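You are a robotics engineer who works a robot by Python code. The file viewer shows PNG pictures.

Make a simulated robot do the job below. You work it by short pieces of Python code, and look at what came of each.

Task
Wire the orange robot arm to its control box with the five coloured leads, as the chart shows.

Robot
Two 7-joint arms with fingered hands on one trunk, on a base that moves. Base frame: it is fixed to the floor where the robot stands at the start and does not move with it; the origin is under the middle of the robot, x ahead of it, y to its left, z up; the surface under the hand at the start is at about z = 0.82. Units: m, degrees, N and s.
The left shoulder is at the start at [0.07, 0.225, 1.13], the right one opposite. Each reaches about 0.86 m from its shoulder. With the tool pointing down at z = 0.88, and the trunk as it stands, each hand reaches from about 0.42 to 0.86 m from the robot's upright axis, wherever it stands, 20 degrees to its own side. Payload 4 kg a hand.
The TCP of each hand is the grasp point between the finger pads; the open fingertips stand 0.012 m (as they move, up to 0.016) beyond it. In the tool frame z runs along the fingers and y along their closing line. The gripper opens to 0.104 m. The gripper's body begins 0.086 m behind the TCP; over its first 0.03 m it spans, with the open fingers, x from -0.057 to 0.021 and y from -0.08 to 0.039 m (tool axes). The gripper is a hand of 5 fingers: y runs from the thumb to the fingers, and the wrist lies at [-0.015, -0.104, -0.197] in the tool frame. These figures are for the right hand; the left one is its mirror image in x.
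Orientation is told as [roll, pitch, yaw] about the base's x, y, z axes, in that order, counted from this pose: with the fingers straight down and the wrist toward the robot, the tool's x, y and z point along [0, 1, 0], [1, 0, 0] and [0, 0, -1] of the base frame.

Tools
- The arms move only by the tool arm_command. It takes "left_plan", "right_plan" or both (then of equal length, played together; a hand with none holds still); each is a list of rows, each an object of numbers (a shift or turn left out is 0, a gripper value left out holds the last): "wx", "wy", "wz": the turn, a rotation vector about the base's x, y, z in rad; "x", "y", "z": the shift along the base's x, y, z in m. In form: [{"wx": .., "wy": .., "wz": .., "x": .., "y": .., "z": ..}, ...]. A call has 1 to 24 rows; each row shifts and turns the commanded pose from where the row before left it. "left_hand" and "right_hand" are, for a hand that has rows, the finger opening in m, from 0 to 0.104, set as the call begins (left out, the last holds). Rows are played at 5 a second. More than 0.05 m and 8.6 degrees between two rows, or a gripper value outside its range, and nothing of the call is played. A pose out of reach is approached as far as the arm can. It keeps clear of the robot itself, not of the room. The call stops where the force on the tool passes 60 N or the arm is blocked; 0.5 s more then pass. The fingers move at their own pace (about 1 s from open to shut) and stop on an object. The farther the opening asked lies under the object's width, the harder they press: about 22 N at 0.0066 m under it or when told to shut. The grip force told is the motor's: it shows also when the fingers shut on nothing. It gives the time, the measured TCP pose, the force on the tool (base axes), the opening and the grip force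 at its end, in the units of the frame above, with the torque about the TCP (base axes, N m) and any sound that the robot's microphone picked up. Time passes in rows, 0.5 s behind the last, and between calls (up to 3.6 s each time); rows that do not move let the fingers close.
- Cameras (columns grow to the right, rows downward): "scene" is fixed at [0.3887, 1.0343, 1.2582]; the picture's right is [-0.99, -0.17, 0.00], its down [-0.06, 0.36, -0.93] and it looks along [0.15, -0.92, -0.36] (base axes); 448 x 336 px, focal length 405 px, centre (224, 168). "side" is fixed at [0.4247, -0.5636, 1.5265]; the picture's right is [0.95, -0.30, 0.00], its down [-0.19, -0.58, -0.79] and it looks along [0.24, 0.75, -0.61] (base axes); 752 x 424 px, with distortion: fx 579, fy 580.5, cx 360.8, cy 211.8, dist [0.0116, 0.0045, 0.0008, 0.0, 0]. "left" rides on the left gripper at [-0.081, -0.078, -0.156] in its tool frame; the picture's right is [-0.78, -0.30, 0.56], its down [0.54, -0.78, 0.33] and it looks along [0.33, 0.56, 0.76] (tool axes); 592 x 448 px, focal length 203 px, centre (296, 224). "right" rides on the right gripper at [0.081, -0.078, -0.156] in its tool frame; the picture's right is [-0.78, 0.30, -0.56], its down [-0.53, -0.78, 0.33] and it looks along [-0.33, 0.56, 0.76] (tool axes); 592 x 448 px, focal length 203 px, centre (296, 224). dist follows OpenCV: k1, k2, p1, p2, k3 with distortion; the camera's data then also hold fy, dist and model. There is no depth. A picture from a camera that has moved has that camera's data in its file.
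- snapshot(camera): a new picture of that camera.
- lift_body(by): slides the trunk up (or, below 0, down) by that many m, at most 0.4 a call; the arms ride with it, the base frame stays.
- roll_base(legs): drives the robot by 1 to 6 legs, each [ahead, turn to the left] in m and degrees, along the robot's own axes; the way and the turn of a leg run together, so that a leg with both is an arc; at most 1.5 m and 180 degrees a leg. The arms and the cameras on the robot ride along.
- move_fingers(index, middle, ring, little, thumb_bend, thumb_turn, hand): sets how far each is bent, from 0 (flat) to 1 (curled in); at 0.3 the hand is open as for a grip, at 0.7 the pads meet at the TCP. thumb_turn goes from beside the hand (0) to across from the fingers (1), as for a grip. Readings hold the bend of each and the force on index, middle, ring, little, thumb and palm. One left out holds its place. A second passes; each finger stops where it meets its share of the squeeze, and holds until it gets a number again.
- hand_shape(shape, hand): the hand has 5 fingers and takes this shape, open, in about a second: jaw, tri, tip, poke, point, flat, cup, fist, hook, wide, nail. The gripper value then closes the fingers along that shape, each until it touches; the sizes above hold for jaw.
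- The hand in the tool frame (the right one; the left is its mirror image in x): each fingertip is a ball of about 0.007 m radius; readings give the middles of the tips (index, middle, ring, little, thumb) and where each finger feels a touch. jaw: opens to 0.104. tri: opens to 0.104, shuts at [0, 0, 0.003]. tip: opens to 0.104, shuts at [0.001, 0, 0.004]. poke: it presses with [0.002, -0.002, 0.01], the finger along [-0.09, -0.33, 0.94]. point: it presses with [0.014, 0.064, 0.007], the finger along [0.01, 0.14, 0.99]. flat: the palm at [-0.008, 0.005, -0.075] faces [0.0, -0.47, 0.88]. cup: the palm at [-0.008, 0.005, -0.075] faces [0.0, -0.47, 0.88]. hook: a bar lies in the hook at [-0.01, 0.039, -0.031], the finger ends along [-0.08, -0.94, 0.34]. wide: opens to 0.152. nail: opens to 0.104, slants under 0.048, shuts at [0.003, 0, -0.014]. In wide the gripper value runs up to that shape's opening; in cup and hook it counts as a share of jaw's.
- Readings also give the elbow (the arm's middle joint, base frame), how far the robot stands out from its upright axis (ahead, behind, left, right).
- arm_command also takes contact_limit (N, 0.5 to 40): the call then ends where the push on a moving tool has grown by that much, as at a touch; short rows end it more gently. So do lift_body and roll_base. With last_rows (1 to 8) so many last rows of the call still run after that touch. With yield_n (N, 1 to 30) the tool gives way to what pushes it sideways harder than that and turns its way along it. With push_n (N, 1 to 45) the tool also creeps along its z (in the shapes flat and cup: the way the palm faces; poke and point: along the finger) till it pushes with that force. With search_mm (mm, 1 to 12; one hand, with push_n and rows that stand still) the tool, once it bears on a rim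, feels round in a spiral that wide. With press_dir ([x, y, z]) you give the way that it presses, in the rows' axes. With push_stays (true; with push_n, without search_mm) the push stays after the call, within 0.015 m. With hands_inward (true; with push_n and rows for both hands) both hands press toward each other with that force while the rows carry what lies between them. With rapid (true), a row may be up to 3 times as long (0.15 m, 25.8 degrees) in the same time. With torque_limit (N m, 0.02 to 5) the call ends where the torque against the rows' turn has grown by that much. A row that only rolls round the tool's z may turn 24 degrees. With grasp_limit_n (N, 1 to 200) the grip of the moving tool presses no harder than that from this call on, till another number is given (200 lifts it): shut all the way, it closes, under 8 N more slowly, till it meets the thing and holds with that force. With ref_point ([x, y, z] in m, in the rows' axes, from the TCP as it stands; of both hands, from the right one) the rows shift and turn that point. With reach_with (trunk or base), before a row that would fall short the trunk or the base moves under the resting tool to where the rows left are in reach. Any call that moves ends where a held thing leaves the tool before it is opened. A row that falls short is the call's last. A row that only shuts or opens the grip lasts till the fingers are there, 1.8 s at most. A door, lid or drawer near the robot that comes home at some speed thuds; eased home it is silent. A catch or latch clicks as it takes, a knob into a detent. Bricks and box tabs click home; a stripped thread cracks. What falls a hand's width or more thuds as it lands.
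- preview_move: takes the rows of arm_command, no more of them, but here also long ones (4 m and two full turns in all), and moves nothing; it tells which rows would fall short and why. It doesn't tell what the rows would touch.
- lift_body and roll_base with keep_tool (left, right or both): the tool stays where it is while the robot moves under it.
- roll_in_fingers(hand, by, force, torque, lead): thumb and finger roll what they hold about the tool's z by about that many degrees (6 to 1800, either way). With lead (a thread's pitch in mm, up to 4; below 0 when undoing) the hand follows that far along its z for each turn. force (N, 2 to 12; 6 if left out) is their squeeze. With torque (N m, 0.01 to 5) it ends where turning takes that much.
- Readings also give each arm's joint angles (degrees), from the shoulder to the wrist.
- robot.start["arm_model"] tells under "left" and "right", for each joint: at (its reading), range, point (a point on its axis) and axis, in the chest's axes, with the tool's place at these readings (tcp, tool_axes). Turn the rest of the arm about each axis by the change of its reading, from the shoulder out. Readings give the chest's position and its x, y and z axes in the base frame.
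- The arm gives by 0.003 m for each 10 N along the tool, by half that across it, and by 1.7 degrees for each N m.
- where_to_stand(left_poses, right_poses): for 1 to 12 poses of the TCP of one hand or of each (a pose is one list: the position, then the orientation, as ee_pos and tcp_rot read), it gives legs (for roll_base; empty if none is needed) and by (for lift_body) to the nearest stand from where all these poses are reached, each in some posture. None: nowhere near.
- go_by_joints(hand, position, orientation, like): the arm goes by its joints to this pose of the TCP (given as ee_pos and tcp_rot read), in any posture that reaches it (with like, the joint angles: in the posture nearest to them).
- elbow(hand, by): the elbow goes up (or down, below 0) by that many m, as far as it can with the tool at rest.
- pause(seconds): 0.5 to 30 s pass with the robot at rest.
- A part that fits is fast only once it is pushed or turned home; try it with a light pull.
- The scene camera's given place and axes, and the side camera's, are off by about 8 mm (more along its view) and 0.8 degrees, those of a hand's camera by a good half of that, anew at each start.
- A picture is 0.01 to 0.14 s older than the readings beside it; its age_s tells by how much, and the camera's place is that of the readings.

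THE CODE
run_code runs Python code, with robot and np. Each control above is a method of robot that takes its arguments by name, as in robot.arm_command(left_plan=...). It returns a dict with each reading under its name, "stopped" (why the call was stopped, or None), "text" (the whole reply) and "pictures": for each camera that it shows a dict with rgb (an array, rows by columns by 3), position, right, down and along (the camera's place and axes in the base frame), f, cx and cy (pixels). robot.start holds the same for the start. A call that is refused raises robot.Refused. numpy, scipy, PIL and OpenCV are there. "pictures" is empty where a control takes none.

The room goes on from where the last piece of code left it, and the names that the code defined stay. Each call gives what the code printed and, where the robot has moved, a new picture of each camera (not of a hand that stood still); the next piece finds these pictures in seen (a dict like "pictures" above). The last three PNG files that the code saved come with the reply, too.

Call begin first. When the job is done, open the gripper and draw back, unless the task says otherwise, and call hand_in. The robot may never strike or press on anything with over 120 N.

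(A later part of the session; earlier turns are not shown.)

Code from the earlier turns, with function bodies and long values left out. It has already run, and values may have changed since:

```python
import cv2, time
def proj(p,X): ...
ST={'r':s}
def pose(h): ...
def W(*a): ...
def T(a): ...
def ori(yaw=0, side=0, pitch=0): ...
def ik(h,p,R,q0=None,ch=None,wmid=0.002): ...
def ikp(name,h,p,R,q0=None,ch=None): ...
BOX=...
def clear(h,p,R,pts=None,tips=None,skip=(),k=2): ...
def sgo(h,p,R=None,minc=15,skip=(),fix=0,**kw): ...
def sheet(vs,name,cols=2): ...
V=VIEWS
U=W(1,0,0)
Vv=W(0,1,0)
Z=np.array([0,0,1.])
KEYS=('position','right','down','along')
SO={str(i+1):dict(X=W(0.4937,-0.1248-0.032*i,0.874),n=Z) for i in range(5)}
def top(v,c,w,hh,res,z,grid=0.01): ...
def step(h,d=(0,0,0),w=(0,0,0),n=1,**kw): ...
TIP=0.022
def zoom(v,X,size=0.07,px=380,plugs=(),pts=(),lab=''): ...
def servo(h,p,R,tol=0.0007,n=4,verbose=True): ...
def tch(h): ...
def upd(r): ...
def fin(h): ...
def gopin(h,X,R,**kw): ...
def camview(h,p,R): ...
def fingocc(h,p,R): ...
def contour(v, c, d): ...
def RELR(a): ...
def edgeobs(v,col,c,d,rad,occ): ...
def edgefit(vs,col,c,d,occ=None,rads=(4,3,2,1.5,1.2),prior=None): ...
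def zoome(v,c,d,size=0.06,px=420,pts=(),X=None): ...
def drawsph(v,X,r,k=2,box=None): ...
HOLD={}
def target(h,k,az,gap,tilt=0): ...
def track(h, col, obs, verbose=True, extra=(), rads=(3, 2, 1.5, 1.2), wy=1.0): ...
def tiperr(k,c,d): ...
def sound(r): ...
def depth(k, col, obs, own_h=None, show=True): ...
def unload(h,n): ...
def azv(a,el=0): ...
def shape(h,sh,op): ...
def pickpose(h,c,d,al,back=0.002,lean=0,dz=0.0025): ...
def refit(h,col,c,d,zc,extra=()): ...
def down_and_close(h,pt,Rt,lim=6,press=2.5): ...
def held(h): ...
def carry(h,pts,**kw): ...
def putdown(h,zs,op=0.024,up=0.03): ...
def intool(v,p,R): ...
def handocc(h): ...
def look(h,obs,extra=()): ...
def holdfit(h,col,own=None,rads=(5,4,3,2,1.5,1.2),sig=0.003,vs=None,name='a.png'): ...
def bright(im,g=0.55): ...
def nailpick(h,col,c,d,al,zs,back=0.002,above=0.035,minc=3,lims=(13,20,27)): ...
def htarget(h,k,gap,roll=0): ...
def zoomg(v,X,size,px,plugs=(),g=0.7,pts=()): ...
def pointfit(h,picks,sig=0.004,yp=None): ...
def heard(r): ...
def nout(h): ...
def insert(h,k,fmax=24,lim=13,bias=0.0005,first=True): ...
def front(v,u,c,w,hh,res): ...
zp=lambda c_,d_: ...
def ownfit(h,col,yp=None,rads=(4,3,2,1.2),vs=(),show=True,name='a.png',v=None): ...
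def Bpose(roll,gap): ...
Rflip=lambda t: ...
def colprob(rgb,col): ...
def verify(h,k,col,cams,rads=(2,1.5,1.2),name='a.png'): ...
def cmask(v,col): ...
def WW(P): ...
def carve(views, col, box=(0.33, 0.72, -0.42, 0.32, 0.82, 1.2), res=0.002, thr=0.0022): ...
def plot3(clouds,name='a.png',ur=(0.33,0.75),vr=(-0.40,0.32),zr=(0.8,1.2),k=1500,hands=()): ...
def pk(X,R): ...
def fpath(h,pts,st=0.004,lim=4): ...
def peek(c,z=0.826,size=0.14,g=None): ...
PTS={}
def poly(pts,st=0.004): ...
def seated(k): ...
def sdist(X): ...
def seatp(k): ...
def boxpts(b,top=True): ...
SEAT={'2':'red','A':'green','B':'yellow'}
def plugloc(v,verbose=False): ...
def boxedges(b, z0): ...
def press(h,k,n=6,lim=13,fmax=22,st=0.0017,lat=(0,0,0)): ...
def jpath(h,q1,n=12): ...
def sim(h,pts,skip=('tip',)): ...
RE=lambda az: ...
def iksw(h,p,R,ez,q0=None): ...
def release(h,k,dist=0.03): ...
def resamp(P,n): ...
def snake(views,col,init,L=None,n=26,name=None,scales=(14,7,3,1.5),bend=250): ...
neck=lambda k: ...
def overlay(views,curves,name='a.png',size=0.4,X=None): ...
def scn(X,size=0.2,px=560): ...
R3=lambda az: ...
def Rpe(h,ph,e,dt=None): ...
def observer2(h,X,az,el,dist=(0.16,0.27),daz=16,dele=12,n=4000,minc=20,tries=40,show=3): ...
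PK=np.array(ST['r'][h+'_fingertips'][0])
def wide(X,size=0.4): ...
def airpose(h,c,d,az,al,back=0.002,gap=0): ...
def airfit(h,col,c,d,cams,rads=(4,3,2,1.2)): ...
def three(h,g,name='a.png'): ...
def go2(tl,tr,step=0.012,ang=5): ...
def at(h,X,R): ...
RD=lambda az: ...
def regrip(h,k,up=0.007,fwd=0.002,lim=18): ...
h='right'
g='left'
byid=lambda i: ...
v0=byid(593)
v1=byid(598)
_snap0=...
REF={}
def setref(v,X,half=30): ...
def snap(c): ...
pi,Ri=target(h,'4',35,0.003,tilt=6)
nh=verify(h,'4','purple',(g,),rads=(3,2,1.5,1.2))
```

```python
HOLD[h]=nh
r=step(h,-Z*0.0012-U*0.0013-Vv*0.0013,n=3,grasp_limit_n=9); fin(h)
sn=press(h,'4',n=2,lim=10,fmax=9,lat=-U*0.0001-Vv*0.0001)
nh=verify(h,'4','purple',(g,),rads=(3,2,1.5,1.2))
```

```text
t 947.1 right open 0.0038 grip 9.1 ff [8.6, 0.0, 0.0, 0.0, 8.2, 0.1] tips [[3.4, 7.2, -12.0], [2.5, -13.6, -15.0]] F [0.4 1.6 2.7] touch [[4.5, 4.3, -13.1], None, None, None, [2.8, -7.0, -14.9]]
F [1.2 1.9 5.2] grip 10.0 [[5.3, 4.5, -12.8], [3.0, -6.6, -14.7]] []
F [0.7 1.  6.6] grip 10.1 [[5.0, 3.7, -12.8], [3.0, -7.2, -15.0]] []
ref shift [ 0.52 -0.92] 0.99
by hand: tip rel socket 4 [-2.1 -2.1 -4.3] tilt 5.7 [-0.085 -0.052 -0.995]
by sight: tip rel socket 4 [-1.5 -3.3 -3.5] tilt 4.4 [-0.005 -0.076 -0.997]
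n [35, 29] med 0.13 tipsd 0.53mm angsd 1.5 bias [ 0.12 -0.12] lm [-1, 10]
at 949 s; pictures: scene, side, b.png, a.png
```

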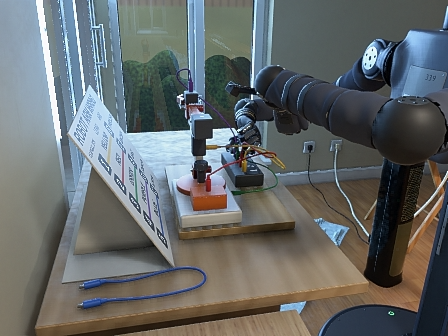

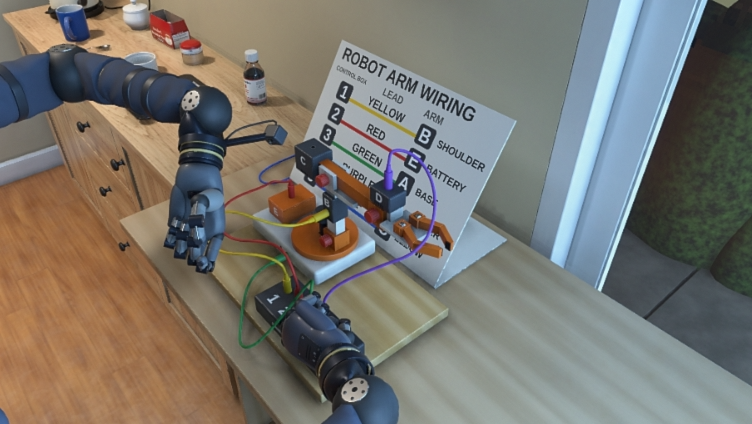

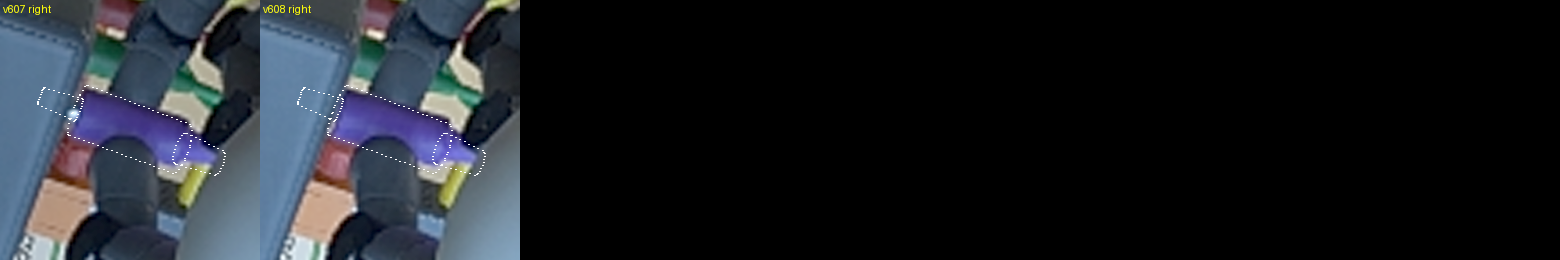

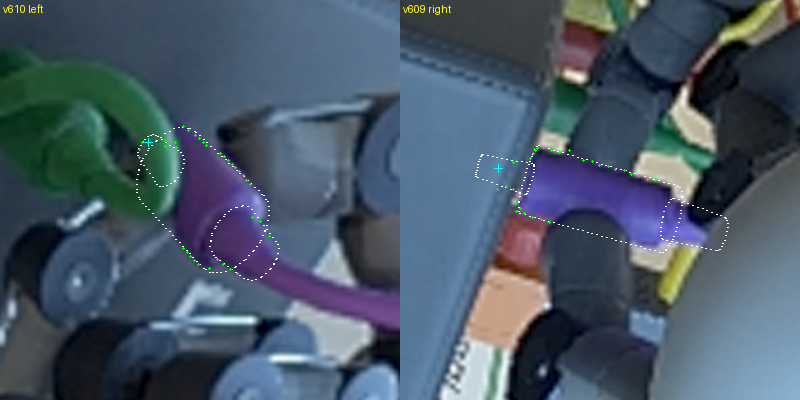

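```python
sn=press(h,'4',n=6,lim=16,fmax=18); print(sn); fin(h)
```

```text
F [0.2 0.5 7.6] grip 15.9 [[5.0, 4.3, -13.8], [3.3, -7.0, -14.9]] []
F [ 0.4  0.6 10. ] grip 16.3 [[5.5, 3.8, -14.3], [3.1, -5.5, -14.7]] []
F [0.3 2.  7.6] grip 16.0 [[4.9, 5.0, -14.0], [2.4, -6.3, -15.1]] ['heard: snap']
F [0.2 0.6 9.3] grip 15.9 [[4.3, 4.1, -13.9], [3.0, -6.0, -15.3]] []
True
t 952.9 right open 0.0039 grip 15.9 ff [15.5, 0.0, 0.0, 0.1, 15.0, 0.0] tips [[4.1, 7.8, -14.0], [3.0, -11.2, -16.3]] F [0.2 0.6 9.3] touch [[4.3, 4.1, -13.9], None, None, None, [3.0, -6.0, -15.3]]
at 953 s; pictures: scene, right, side, b.png
```

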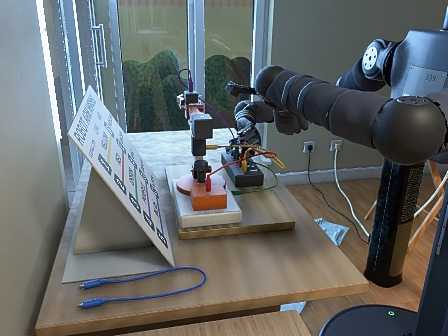

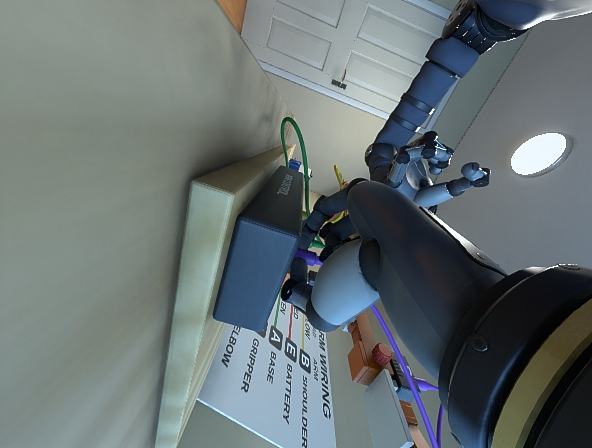

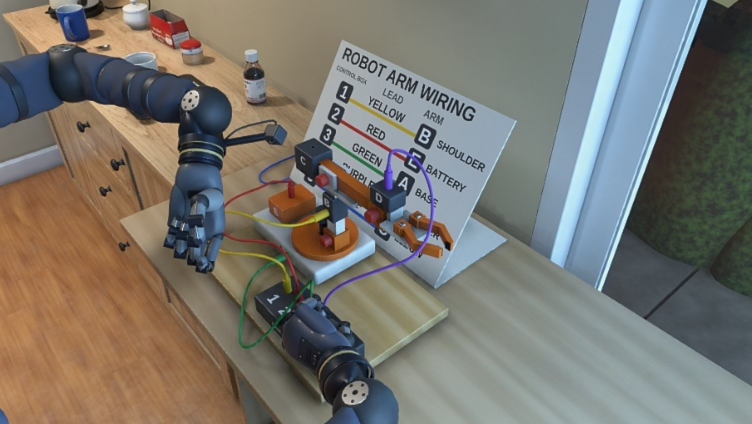

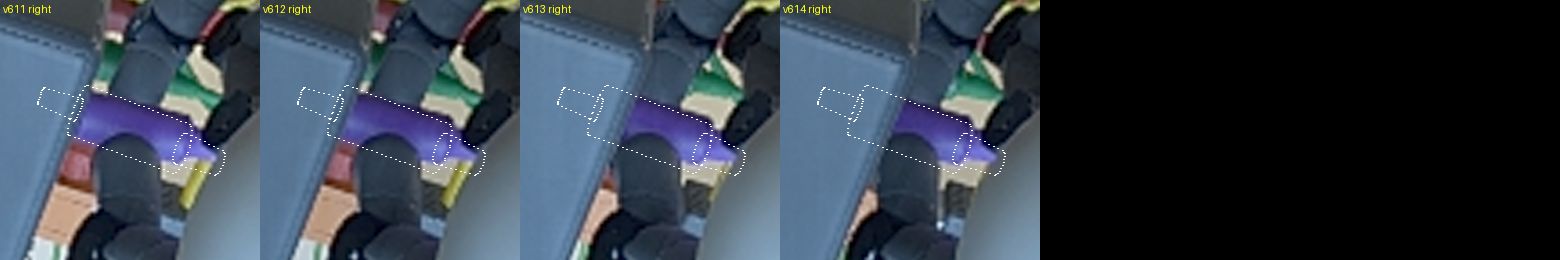

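```python
release(h,'4',0.026); seated('4'); SEAT['4']='purple'; REF.clear()
sgo(h,pose(h)[0]-Vv*0.09+Z*0.03-U*0.01,None,minc=3,step=0.015,skip=('tip',))
vv=[snap('side'),snap(g),snap(h)]
sheet([zoomg(v,seatp('4')[0],0.13,500,[seatp(k) for k in '1234']) for v in vv],'a.png',3)
Qp=snake([vv[0],vv[1],vv[2],_snap0('scene')],'purple',[neck('4'),(0.51,-0.23,0.95),(0.55,-0.27,1.0),(0.59,-0.31,1.04),(0.61,-0.30,1.10),(0.615,-0.25,1.125),neck('D')],0.385,scales=(30,14,7,3,1.5),bend=150); print(Qp[::3].round(3))
overlay([vv[0],vv[2],V[-1]],[Qp],'b.png',size=0.32)
```

```text
t 957.5 right open 0.0037 grip 16.4 ff [14.9, 0.0, 0.0, 0.0, 15.6, 0.1] tips [[4.1, 7.8, -14.0], [5.2, -11.9, -14.5]] F [ 1.9 -0.7  0.6] touch [[5.0, 4.1, -14.0], None, None, None, [4.7, -6.6, -15.6]]
back [-0.8145 -0.5801  0.    ]
t 960.7 right open 0.021 grip 0.1 ff [0.1, 0.0, 0.0, 0.1, 0.0, 0.1] tips [[3.6, 18.7, -12.9], [3.6, -18.3, -14.1]] F [ 0.5 -0.9  1.2] touch None
right T [ 0.4737 -0.3178  0.9223] err [0.7 0.  1.9] 0.1deg F [ 0.4 -0.5  0.8] open 0.021 grip 0.1 q [  -4   59    8   99  134  -73 -151] [(19, 'cbox', 'index'), (26, 'table', 'cam'), np.float64(0.17)]
purple len 0.361
[[ 0.494 -0.221  0.909]
 [ 0.505 -0.23   0.948]
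 [ 0.523 -0.253  0.977]
 [ 0.547 -0.281  1.002]
 [ 0.559 -0.317  1.013]
 [ 0.572 -0.322  1.04 ]
 [ 0.573 -0.286  1.063]
 [ 0.577 -0.253  1.091]
 [ 0.605 -0.226  1.098]]
at 963 s; pictures: scene, right, side, a.png, b.png
```

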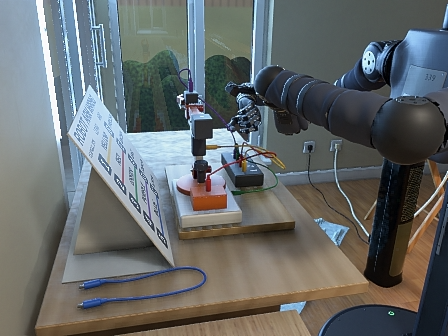

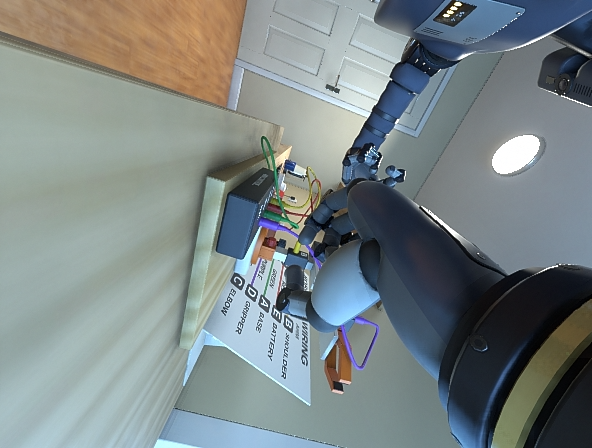

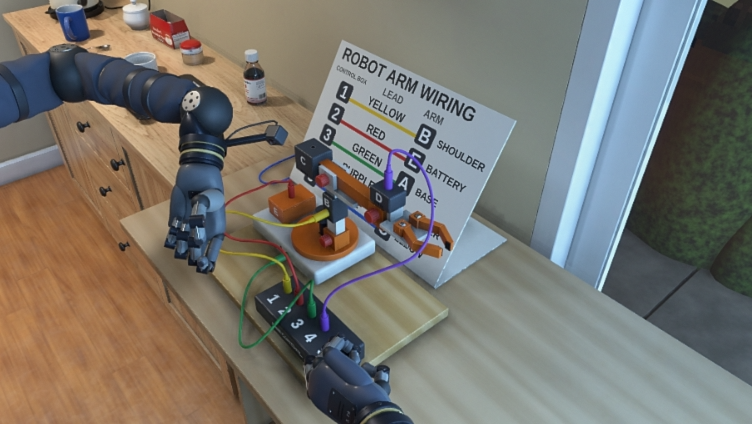

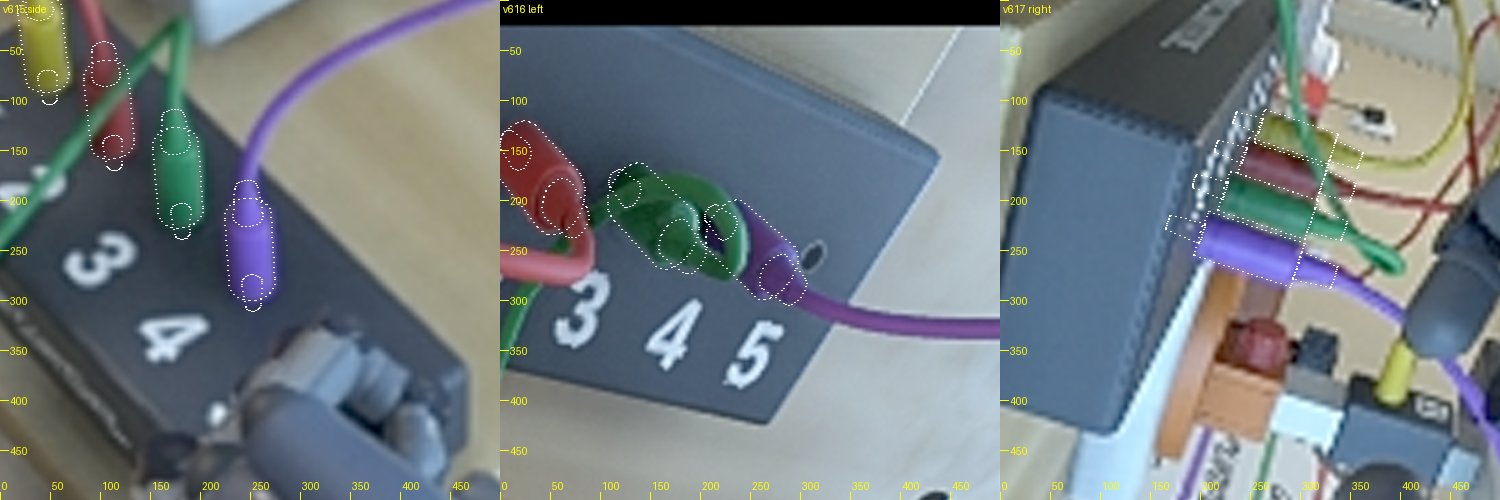

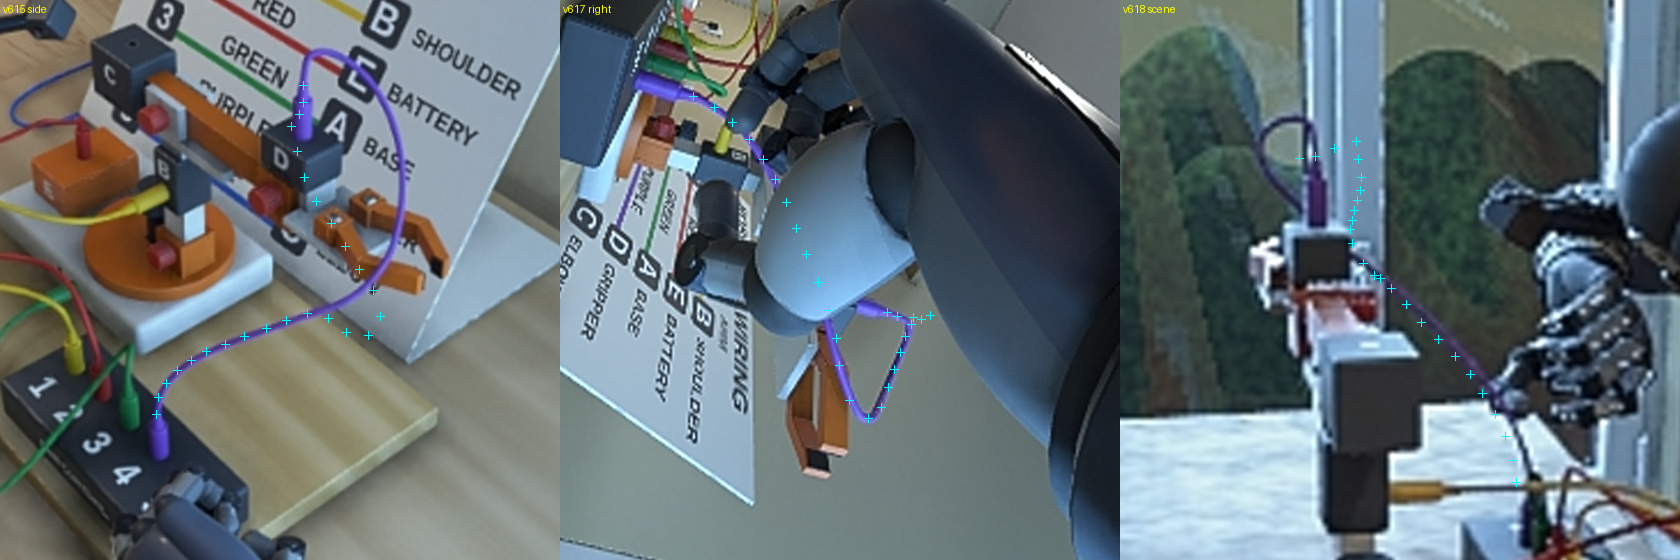

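```python
import inspect
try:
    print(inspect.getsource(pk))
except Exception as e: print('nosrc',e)
import dis
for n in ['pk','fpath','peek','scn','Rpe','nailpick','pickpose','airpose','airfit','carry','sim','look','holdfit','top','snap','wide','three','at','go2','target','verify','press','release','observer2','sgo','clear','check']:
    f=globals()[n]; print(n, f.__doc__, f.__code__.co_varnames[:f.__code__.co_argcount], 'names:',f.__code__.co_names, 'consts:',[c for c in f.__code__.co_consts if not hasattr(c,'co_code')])
vs=snap('scene'); vd=snap('side')
from PIL import Image
Image.fromarray(vs['rgb']).resize((1344,1008),Image.BICUBIC).save('a.png')
Image.fromarray(vd['rgb']).resize((1504,848),Image.BICUBIC).save('b.png')
```

```text
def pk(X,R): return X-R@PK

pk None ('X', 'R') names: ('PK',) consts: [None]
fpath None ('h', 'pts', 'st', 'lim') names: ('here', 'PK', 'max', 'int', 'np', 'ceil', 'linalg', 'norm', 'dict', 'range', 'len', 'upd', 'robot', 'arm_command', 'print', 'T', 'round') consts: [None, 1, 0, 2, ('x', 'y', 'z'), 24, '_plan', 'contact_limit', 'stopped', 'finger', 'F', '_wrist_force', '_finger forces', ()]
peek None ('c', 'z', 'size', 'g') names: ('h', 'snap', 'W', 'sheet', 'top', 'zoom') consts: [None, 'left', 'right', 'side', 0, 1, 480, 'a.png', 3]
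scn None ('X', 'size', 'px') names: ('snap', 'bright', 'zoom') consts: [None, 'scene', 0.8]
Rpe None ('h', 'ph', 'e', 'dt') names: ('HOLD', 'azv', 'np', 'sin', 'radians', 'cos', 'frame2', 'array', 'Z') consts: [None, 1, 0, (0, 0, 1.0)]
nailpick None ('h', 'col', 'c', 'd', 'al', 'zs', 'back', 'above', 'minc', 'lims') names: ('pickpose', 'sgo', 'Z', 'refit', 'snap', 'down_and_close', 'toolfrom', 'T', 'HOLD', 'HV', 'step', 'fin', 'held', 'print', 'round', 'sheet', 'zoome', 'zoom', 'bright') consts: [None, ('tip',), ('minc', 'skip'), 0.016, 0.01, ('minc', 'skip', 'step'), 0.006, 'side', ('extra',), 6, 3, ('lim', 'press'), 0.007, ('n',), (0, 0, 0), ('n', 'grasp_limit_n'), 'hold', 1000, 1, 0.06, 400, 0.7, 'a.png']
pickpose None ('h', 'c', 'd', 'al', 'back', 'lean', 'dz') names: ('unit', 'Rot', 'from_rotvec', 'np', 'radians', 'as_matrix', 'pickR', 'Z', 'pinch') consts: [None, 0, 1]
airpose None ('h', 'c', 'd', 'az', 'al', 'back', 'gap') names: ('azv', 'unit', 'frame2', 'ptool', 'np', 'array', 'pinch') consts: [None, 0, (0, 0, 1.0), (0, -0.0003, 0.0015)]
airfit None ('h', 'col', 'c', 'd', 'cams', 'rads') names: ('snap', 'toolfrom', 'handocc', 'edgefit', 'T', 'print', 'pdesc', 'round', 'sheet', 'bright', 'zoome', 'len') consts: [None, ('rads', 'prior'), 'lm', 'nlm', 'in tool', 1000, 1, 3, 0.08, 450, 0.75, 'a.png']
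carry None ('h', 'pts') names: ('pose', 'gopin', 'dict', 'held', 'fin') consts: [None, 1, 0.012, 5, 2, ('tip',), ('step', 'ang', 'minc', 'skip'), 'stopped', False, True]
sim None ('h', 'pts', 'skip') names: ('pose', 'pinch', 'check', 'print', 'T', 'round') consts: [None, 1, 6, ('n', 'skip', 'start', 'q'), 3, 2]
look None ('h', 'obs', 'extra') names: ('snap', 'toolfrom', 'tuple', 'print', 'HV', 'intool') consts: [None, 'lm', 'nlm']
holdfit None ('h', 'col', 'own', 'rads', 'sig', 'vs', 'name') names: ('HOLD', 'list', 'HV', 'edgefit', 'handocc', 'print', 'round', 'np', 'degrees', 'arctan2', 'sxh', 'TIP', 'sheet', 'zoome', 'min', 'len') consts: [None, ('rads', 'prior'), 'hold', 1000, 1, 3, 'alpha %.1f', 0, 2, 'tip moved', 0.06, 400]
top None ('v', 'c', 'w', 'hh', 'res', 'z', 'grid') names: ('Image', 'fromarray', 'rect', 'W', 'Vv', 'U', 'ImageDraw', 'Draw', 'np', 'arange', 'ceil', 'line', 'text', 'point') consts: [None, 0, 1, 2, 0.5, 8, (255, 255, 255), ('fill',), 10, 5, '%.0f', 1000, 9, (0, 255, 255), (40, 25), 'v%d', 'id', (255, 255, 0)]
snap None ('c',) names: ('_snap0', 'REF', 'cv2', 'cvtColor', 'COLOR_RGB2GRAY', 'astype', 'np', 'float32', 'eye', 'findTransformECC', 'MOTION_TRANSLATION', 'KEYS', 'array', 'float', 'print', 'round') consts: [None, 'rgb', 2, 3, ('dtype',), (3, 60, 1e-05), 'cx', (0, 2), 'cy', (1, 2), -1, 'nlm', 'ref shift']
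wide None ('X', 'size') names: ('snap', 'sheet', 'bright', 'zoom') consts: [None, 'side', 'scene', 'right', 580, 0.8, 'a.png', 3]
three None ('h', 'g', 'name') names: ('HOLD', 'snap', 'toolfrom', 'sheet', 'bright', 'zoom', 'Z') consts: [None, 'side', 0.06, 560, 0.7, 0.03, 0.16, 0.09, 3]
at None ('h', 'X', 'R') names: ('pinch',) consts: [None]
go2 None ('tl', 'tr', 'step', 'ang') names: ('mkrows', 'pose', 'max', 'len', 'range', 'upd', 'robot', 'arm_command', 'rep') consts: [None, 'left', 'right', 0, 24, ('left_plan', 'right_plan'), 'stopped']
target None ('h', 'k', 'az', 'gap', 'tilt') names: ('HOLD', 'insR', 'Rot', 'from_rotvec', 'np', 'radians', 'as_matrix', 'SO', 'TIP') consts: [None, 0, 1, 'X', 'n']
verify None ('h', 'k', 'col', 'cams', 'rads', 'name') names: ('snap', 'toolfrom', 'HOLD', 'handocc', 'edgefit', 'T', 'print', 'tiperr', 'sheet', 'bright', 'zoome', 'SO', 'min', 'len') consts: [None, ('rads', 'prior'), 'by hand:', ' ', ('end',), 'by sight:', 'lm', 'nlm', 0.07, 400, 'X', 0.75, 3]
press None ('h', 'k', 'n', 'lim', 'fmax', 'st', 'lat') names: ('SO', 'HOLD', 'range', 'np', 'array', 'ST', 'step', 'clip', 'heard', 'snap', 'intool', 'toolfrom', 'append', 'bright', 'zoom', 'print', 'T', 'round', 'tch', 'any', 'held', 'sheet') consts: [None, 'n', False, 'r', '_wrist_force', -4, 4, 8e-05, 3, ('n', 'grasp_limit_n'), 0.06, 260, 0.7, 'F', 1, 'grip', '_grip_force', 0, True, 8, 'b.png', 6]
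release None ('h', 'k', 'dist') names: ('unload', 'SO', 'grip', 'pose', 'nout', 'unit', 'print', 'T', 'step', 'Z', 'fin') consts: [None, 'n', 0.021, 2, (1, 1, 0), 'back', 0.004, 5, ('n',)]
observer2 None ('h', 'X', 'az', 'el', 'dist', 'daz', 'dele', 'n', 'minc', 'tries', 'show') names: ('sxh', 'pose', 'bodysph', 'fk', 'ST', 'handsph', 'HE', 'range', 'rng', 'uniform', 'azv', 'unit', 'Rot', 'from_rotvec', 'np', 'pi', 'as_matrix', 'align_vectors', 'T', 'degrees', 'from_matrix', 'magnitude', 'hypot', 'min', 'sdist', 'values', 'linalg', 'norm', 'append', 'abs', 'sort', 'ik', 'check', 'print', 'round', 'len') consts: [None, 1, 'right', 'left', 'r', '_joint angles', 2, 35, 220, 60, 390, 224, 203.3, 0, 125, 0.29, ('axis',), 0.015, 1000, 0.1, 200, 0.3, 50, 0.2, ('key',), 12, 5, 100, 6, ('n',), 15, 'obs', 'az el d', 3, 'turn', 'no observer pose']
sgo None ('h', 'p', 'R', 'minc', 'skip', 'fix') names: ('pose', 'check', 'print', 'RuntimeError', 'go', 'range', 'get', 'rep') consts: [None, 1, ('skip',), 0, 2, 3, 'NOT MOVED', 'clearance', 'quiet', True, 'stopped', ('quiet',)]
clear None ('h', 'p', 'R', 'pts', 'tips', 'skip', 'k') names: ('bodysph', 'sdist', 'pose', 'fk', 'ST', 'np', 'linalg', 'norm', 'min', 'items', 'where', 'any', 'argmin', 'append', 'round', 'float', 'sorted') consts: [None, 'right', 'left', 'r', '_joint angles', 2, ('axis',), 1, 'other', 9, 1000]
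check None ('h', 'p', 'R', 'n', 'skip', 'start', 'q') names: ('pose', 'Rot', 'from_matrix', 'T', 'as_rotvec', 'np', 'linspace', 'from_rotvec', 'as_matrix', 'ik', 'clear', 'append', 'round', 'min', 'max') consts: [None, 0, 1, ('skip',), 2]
at 963 s; pictures: a.png, b.png
```

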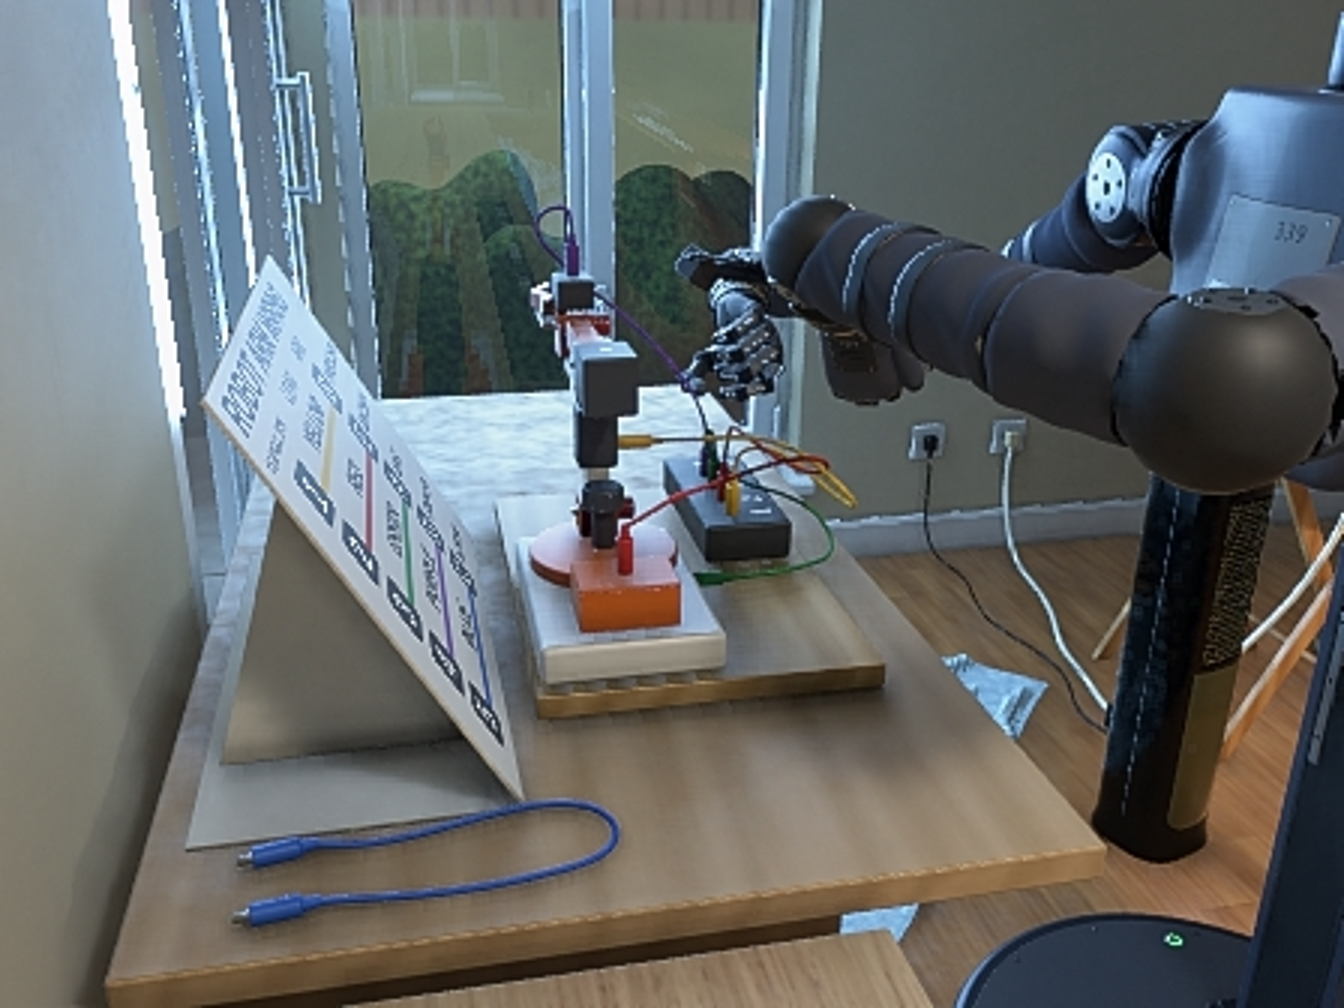

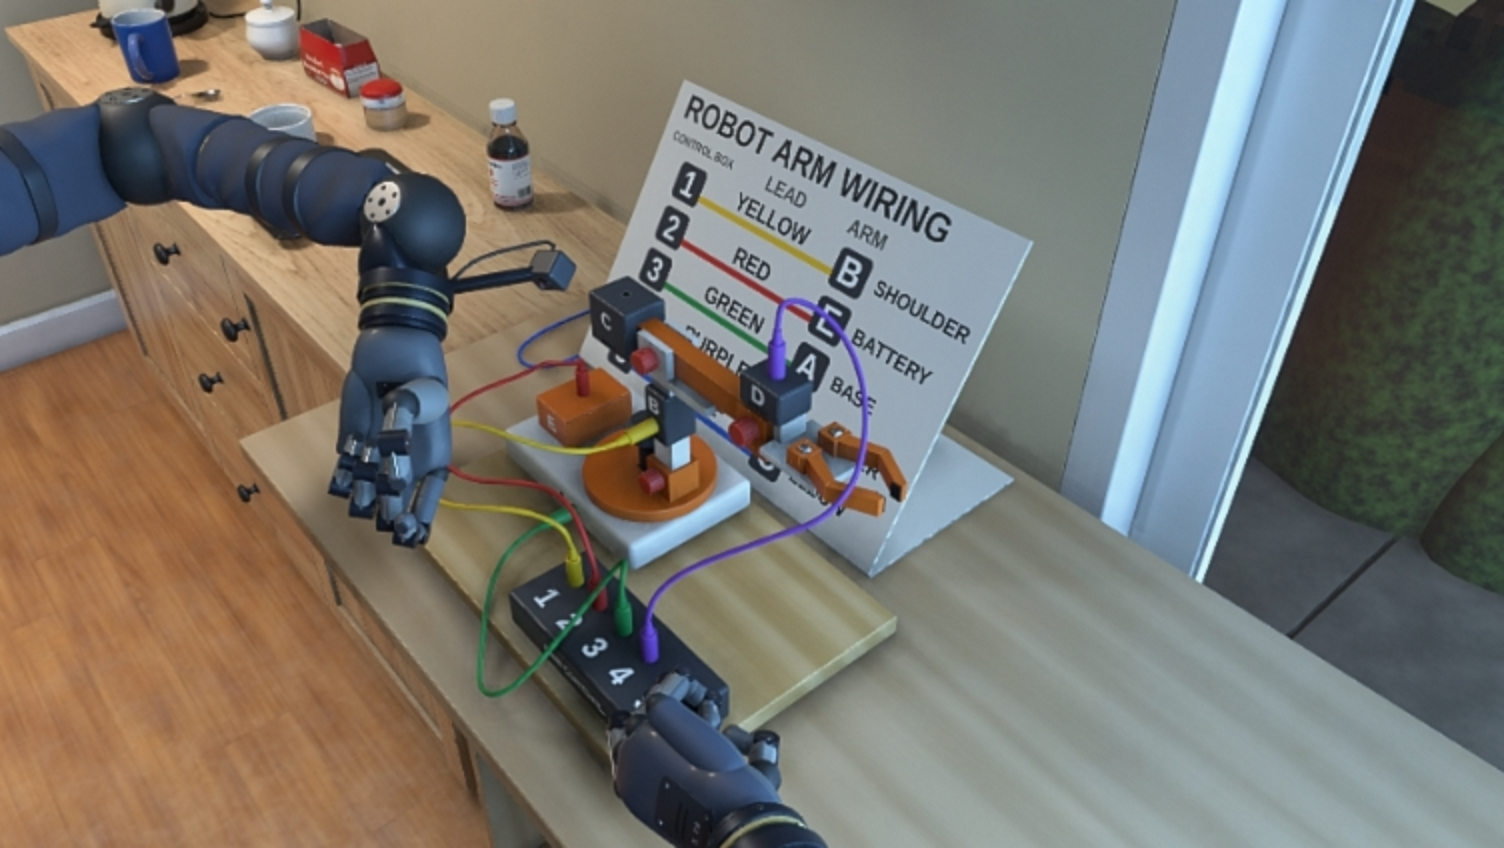

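```python
print(BOX); print({k:np.shape(v[0]) if isinstance(v,tuple) else np.shape(v) for k,v in PTS.items()}); print(PK, HOLD, TIP)
top(vs,(0.62,0.19),0.30,0.56,0.0006,0.823,grid=0.02).save('a.png')
```

```text
{'table': [0.377, 0.97, -1.0, 0.286, 0.6, 0.82], 'counter': [0.503, 0.97, 0.297, 1.6, 0.2, 0.83], 'board': [0.433, 0.692, -0.289, 0.091, 0.8, 0.839], 'cbox': [0.449, 0.521, -0.277, -0.1, 0.8, 0.874], 'base': [0.549, 0.68, -0.12, 0.08, 0.8, 0.868], 'E': [0.579, 0.652, 0.013, 0.066, 0.8, 0.9035], 'turn': [0.56, 0.67, -0.11, 0.0, 0.8, 0.884], 'col': [0.598, 0.634, -0.106, -0.078, 0.8, 1.0], 'Cbox': [0.594, 0.636, -0.065, -0.013, 1.0, 1.044], 'arm': [0.596, 0.634, -0.2, -0.06, 1.0, 1.037], 'Dbox': [0.582, 0.636, -0.235, -0.19, 0.99, 1.064], 'grip': [0.585, 0.645, -0.33, -0.23, 1.005, 1.04], 'wall': [0.97, 1.2, -1, 2, 0, 3], 'bottle': [0.74, 0.86, 0.45, 0.6, 0.8, 0.97], 'knobU': [0.585, 0.61, -0.102, -0.08, 1.008, 1.03], 'knobL': [0.585, 0.61, -0.102, -0.081, 0.889, 0.911], 'black': [0.599, 0.631, -0.071, -0.039, 0.88, 0.934]}
{'plug2': (9, 3), 'plugA': (9, 3), 'plugB': (9, 3), 'plug1': (9, 3), 'yelc': (76, 3), 'plugE': (9, 3), 'redc': (76, 3), 'plug3': (9, 3), 'grnc': (88, 3), 'plugD': (9, 3), 'plug4': (9, 3)}
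[-0.0026  0.0012  0.0036] {'right': (array([ 0.0035, -0.0022, -0.0138]), array([ 0.9657, -0.0792,  0.2471])), 'left': (array([-0.0015, -0.0031, -0.009 ]), array([-0.985 , -0.0365,  0.1689]))} 0.022
at 963 s; pictures: a.png
```

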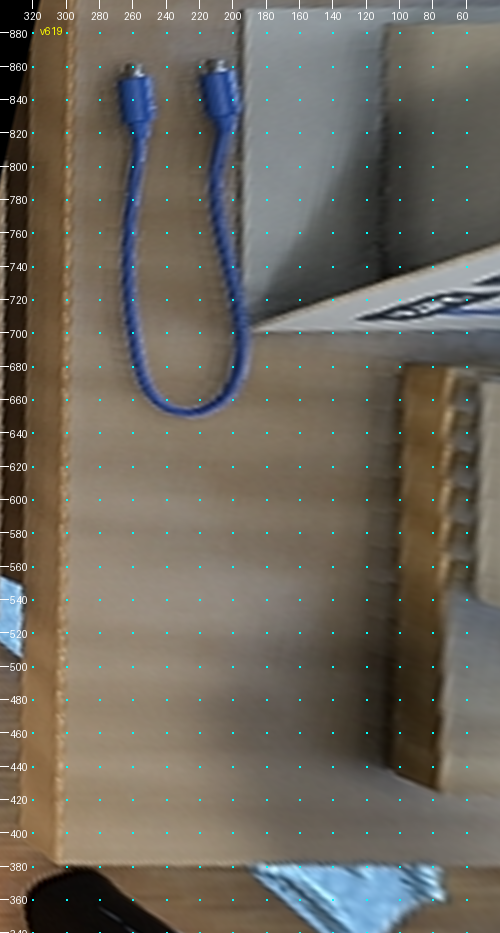

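```python
PTS['purc']=(poly([(0.494,-0.2205,0.905),(0.505,-0.23,0.948),(0.523,-0.253,0.977),(0.547,-0.281,1.0),(0.6,-0.31,1.05),(0.62,-0.28,1.11),(0.615,-0.23,1.135),(0.61,-0.21,1.11)]),0.004)
print(T(SO['4']['X']),T(SO['D']['X']))
h='left';g='right'
q0=[20,20,-20,70,0,-20,0]
for yaw in (0,-20,-40):
  for pit in (0,-15):
    R=ori(yaw,0,pit)
    for u in (0.67,0.42):
        ikp(f'yaw{yaw} pit{pit} u{u}',h,pk(W(u,0.222,0.828),R),R,q0=ST['r']['left_joint angles'])
for az in range(0,360,30):
    p,R=pickpose('left',W(0.56,0.2,0.826),azv(az,0),64)
    best=None
    for qq in (ST['r']['left_joint angles'],[30,30,-30,80,0,0,0],[30,30,-30,80,100,-40,-100],[30,30,-30,80,-100,40,100]):
        q,e,mg,pts=ik('left',p,R,qq)
        if e<2: print(az,q.round(0),round(mg),clear('left',p,R,pts,skip=('tip',)))
```

```text
[ 0.494  -0.2208  0.8739] [ 0.6149 -0.214   1.0639]
yaw0 pit0 u0.67 left q [ 73.  42. -82.  84.  50. -59.  50.] err 0.0 margin 56 elbow [0.32 0.43 1.06] wrist [0.56 0.24 1.03]
yaw0 pit0 u0.42 left q [ 55.  68. -77. 139.  32. -75.  76.] err 0.0 margin 5 elbow [0.19 0.52 1.05] wrist [0.31 0.24 1.03]
yaw0 pit-15 u0.67 left q [ 70.  47. -86.  94.  27. -51.  69.] err 0.0 margin 50 elbow [0.3  0.45 1.05] wrist [0.52 0.24 0.99]
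yaw0 pit-15 u0.42 left q [ 51.  71. -86. 144.   3. -73.  88.] err 0.0 margin 0 elbow [0.17 0.53 1.05] wrist [0.27 0.24 0.99]
yaw-20 pit0 u0.67 left q [ 65.  42. -68.  79.  61. -55.  17.] err 0.0 margin 60 elbow [0.31 0.43 1.03] wrist [0.58 0.27 1.03]
yaw-20 pit0 u0.42 left q [ 59.  74. -80. 135.  41. -56.  53.] err 0.0 margin 9 elbow [0.17 0.54 1.08] wrist [0.33 0.27 1.03]
yaw-20 pit-15 u0.67 left q [ 59.  49. -69.  89.  49. -38.  28.] err 0.0 margin 55 elbow [0.27 0.46 1.02] wrist [0.53 0.29 0.99]
yaw-20 pit-15 u0.42 left q [ 27.  79. -58. 140.  14. -45.  65.] err 0.0 margin 4 elbow [0.12 0.55 1.07] wrist [0.28 0.29 0.99]
yaw-40 pit0 u0.67 left q [ 67.  41. -69.  71.  82. -54. -16.] err 0.0 margin 61 elbow [0.32 0.43 1.04] wrist [0.6  0.3  1.03]
yaw-40 pit0 u0.42 left q [ 55.  76. -74. 130.  61. -46.  20.] err 0.0 margin 14 elbow [0.16 0.54 1.08] wrist [0.35 0.3  1.03]
yaw-40 pit-15 u0.67 left q [ 56.  46. -59.  78.  84. -40. -23.] err 0.0 margin 66 elbow [0.28 0.45 1.  ] wrist [0.56 0.33 0.99]
yaw-40 pit-15 u0.42 left q [ 29.  83. -56. 132.  47. -24.  24.] err 0.0 margin 12 elbow [0.11 0.55 1.09] wrist [0.31 0.33 0.99]
0 [  65.   32.  -84.  101.   32. -114.  162.] 1 [(5, 'table', 'index'), (31, 'yelc', 'wrist')]
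0 [  20.   -8.  -15.  101.  -47. -104.   96.] 11 [(5, 'table', 'index'), (31, 'yelc', 'wrist')]
0 [ 20. -11. -13. 101. 130. 102. -86.] 12 [(5, 'table', 'index'), (31, 'yelc', 'wrist')]
0 [  20.   -8.  -15.  101.  -47. -104.   96.] 11 [(5, 'table', 'index'), (31, 'yelc', 'wrist')]
30 [  30.  -18.   -8.   83.  -62. -115.  118.] 0 [(-9, 'redc', 'wrist'), (4, 'yelc', 'fore')]
30 [  95.   15. -125.   83.   82.  -98. -163.] 9 [(-9, 'redc', 'wrist'), (5, 'table', 'index')]
30 [  93.   16. -121.   83. -100.  101.   17.] 14 [(-9, 'redc', 'wrist'), (5, 'table', 'index')]
60 [  89.    9. -120.   61.   97. -107. -152.] 8 [(-6, 'redc', 'wrist'), (1, 'plugE', 'wrist')]
60 [  91.    8. -123.   61.  -80.  105.   27.] 10 [(-6, 'redc', 'wrist'), (1, 'plugE', 'wrist')]
90 [  84.    4. -118.   35.  -70.  113.   38.] 2 [(5, 'table', 'index'), (25, 'E', 'flange')]
90 [  83.    4. -113.   35.  105. -115. -142.] 0 [(5, 'table', 'index'), (25, 'E', 'flange')]
90 [  84.    4. -118.   35.  -70.  113.   38.] 2 [(5, 'table', 'index'), (25, 'E', 'flange')]
150 [  76.    5.  -78.    7.  102. -115. -106.] 0 [(5, 'table', 'index'), (48, 'board', 'c_little')]
150 [  77.    5.  -91.    8.  115. -114. -106.] 1 [(5, 'table', 'index'), (48, 'board', 'c_little')]
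150 [  76.    5.  -78.    8.  102. -115. -106.] 0 [(5, 'table', 'index'), (48, 'board', 'c_little')]
150 [ 76.   5. -80.   8. -76. 115.  74.] 0 [(5, 'table', 'index'), (48, 'board', 'c_little')]
180 [ 70.  28. -73.  43. 115. -95. -68.] 20 [(5, 'table', 'index'), (45, 'counter', 'thumb')]
180 [ 70.  28. -73.  43. 115. -95. -68.] 20 [(5, 'table', 'index'), (45, 'counter', 'thumb')]
180 [ 70.  28. -73.  43. 115. -95. -68.] 20 [(5, 'table', 'index'), (45, 'counter', 'thumb')]
180 [ 78.  28. -94.  43. -48.  89. 108.] 26 [(5, 'table', 'index'), (45, 'counter', 'thumb')]
210 [ 60.  42. -62.  68. 110. -73. -38.] 42 [(5, 'table', 'index'), (45, 'counter', 'thumb')]
210 [ 62.  43. -67.  68. 113. -72. -39.] 43 [(5, 'table', 'index'), (45, 'counter', 'thumb')]
210 [ 56.  41. -55.  68. 105. -77. -37.] 38 [(5, 'table', 'index'), (45, 'counter', 'thumb')]
210 [ 66.  44. -76.  68. -61.  68. 140.] 32 [(5, 'table', 'index'), (45, 'counter', 'thumb')]
240 [ 49.  52. -56.  89.  93. -52.  -1.] 55 [(5, 'table', 'index'), (43, 'counter', 'c_little')]
240 [ 43.  49. -46.  89.  88. -58.  -1.] 55 [(5, 'table', 'index'), (43, 'counter', 'c_little')]
240 [ 42.  49. -44.  89.  87. -58.  -1.] 55 [(5, 'table', 'index'), (43, 'counter', 'c_little')]
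240 [  92.   53. -120.   89.  -47.   27.  163.] 9 [(5, 'table', 'index'), (43, 'counter', 'c_little')]
270 [ 57.  60. -74. 106.  55. -40.  62.] 38 [(5, 'table', 'index'), (27, 'counter', 'c_little')]
270 [ 30.  49. -37. 106.  52. -55.  47.] 38 [(5, 'table', 'index'), (27, 'counter', 'c_little')]
270 [ 41.  56. -53. 106.  54. -48.  54.] 38 [(5, 'table', 'index'), (27, 'counter', 'c_little')]
270 [  96.   56. -125.  106.   47.  -22.   89.] 22 [(5, 'table', 'index'), (27, 'counter', 'c_little')]
300 [ 62.  56. -83. 115.  26. -63. 112.] 29 [(5, 'table', 'index'), (26, 'counter', 'c_little')]
300 [ 18.  29. -21. 115.  14. -79.  69.] 29 [(5, 'table', 'index'), (26, 'counter', 'c_little')]
300 [ 35.  49. -49. 115.  23. -71.  94.] 29 [(5, 'table', 'index'), (26, 'counter', 'c_little')]
330 [ 55.  43. -75. 113.  19. -95. 133.] 20 [(5, 'table', 'index'), (40, 'counter', 'c_little')]
330 [ 16.   7. -17. 113. -20. -94.  80.] 21 [(5, 'table', 'index'), (40, 'counter', 'c_little')]
330 [  13.   -4.   -9.  113.  152.   90. -111.] 12 [(5, 'table', 'index'), (40, 'counter', 'c_little')]
330 [ 17.   9. -19. 113. -18. -95.  82.] 20 [(5, 'table', 'index'), (40, 'counter', 'c_little')]
at 963 s; pictures: none, as the robot has not moved
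```

```python
sgo('right',W(0.48,-0.40,1.02),Rpe('right',200,45),minc=5)
sgo('left',W(0.46,0.10,1.08),ori(-40,-15,0))
upd(robot.hand_shape(shape='poke',hand='left')); upd(robot.pause(seconds=1.0))
PK=np.array(ST['r']['left_fingertips'][0]); print(PK)
Rk=ori(-25,0,0)
sgo('left',pk(W(0.62,0.225,0.95),Rk),Rk)
sgo('left',pk(W(0.675,0.225,0.865),Rk),Rk)
a=snap('left'); s=snap('scene')
sheet([top(a,(0.69,0.22),0.2,0.2,0.2/600,0.823),bright(zoom(s,W(0.69,0.22,0.84),0.25,600),0.8)],'a.png',2); print(a['nlm'])
```

```text
right T [ 0.4814 -0.3995  1.0193] err [ 1.4  0.5 -0.7] 0.6deg F [ 0.9 -0.2  0.1] open 0.021 grip 0.2 q [ 40  75 -17  92 121 -90 -99] [(73, 'cbox', 'index'), (90, 'purc', 'index'), np.float64(0.17)]
left T [0.4596 0.0996 1.0807] err [-0.4 -0.4  0.7] 0.4deg F [ 0.8 -0.7  0.1] open 0.0215 grip 0.0 q [ 95  52 -70 116  99 -71  31] [(51, 'redc', 'c_ring'), (52, 'yelc', 'c_mid'), np.float64(0.17)]
[-0.0021  0.0007  0.003 ]
left T [0.6189 0.229  0.9532] err [-1.4  1.8  0.2] 0.3deg F [0.2 0.  0.1] open 0.0001 grip 0.0 q [ 84  53 -79  94  76 -61  19] [(120, 'chart', 'mid'), (122, 'table', 'tip_index'), np.float64(1.0)]
left T [0.6777 0.227  0.8684] err [ 2.4 -0.2  0.4] 0.1deg F [ 0.1 -0.5 -0.4] open 0.0001 grip 0.0 q [ 76  44 -80  77  74 -52  10] [(37, 'table', 'tip_index'), (38, 'chart', 'mid'), np.float64(1.0)]
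6
at 973 s; pictures: scene, right, left, side, a.png
```

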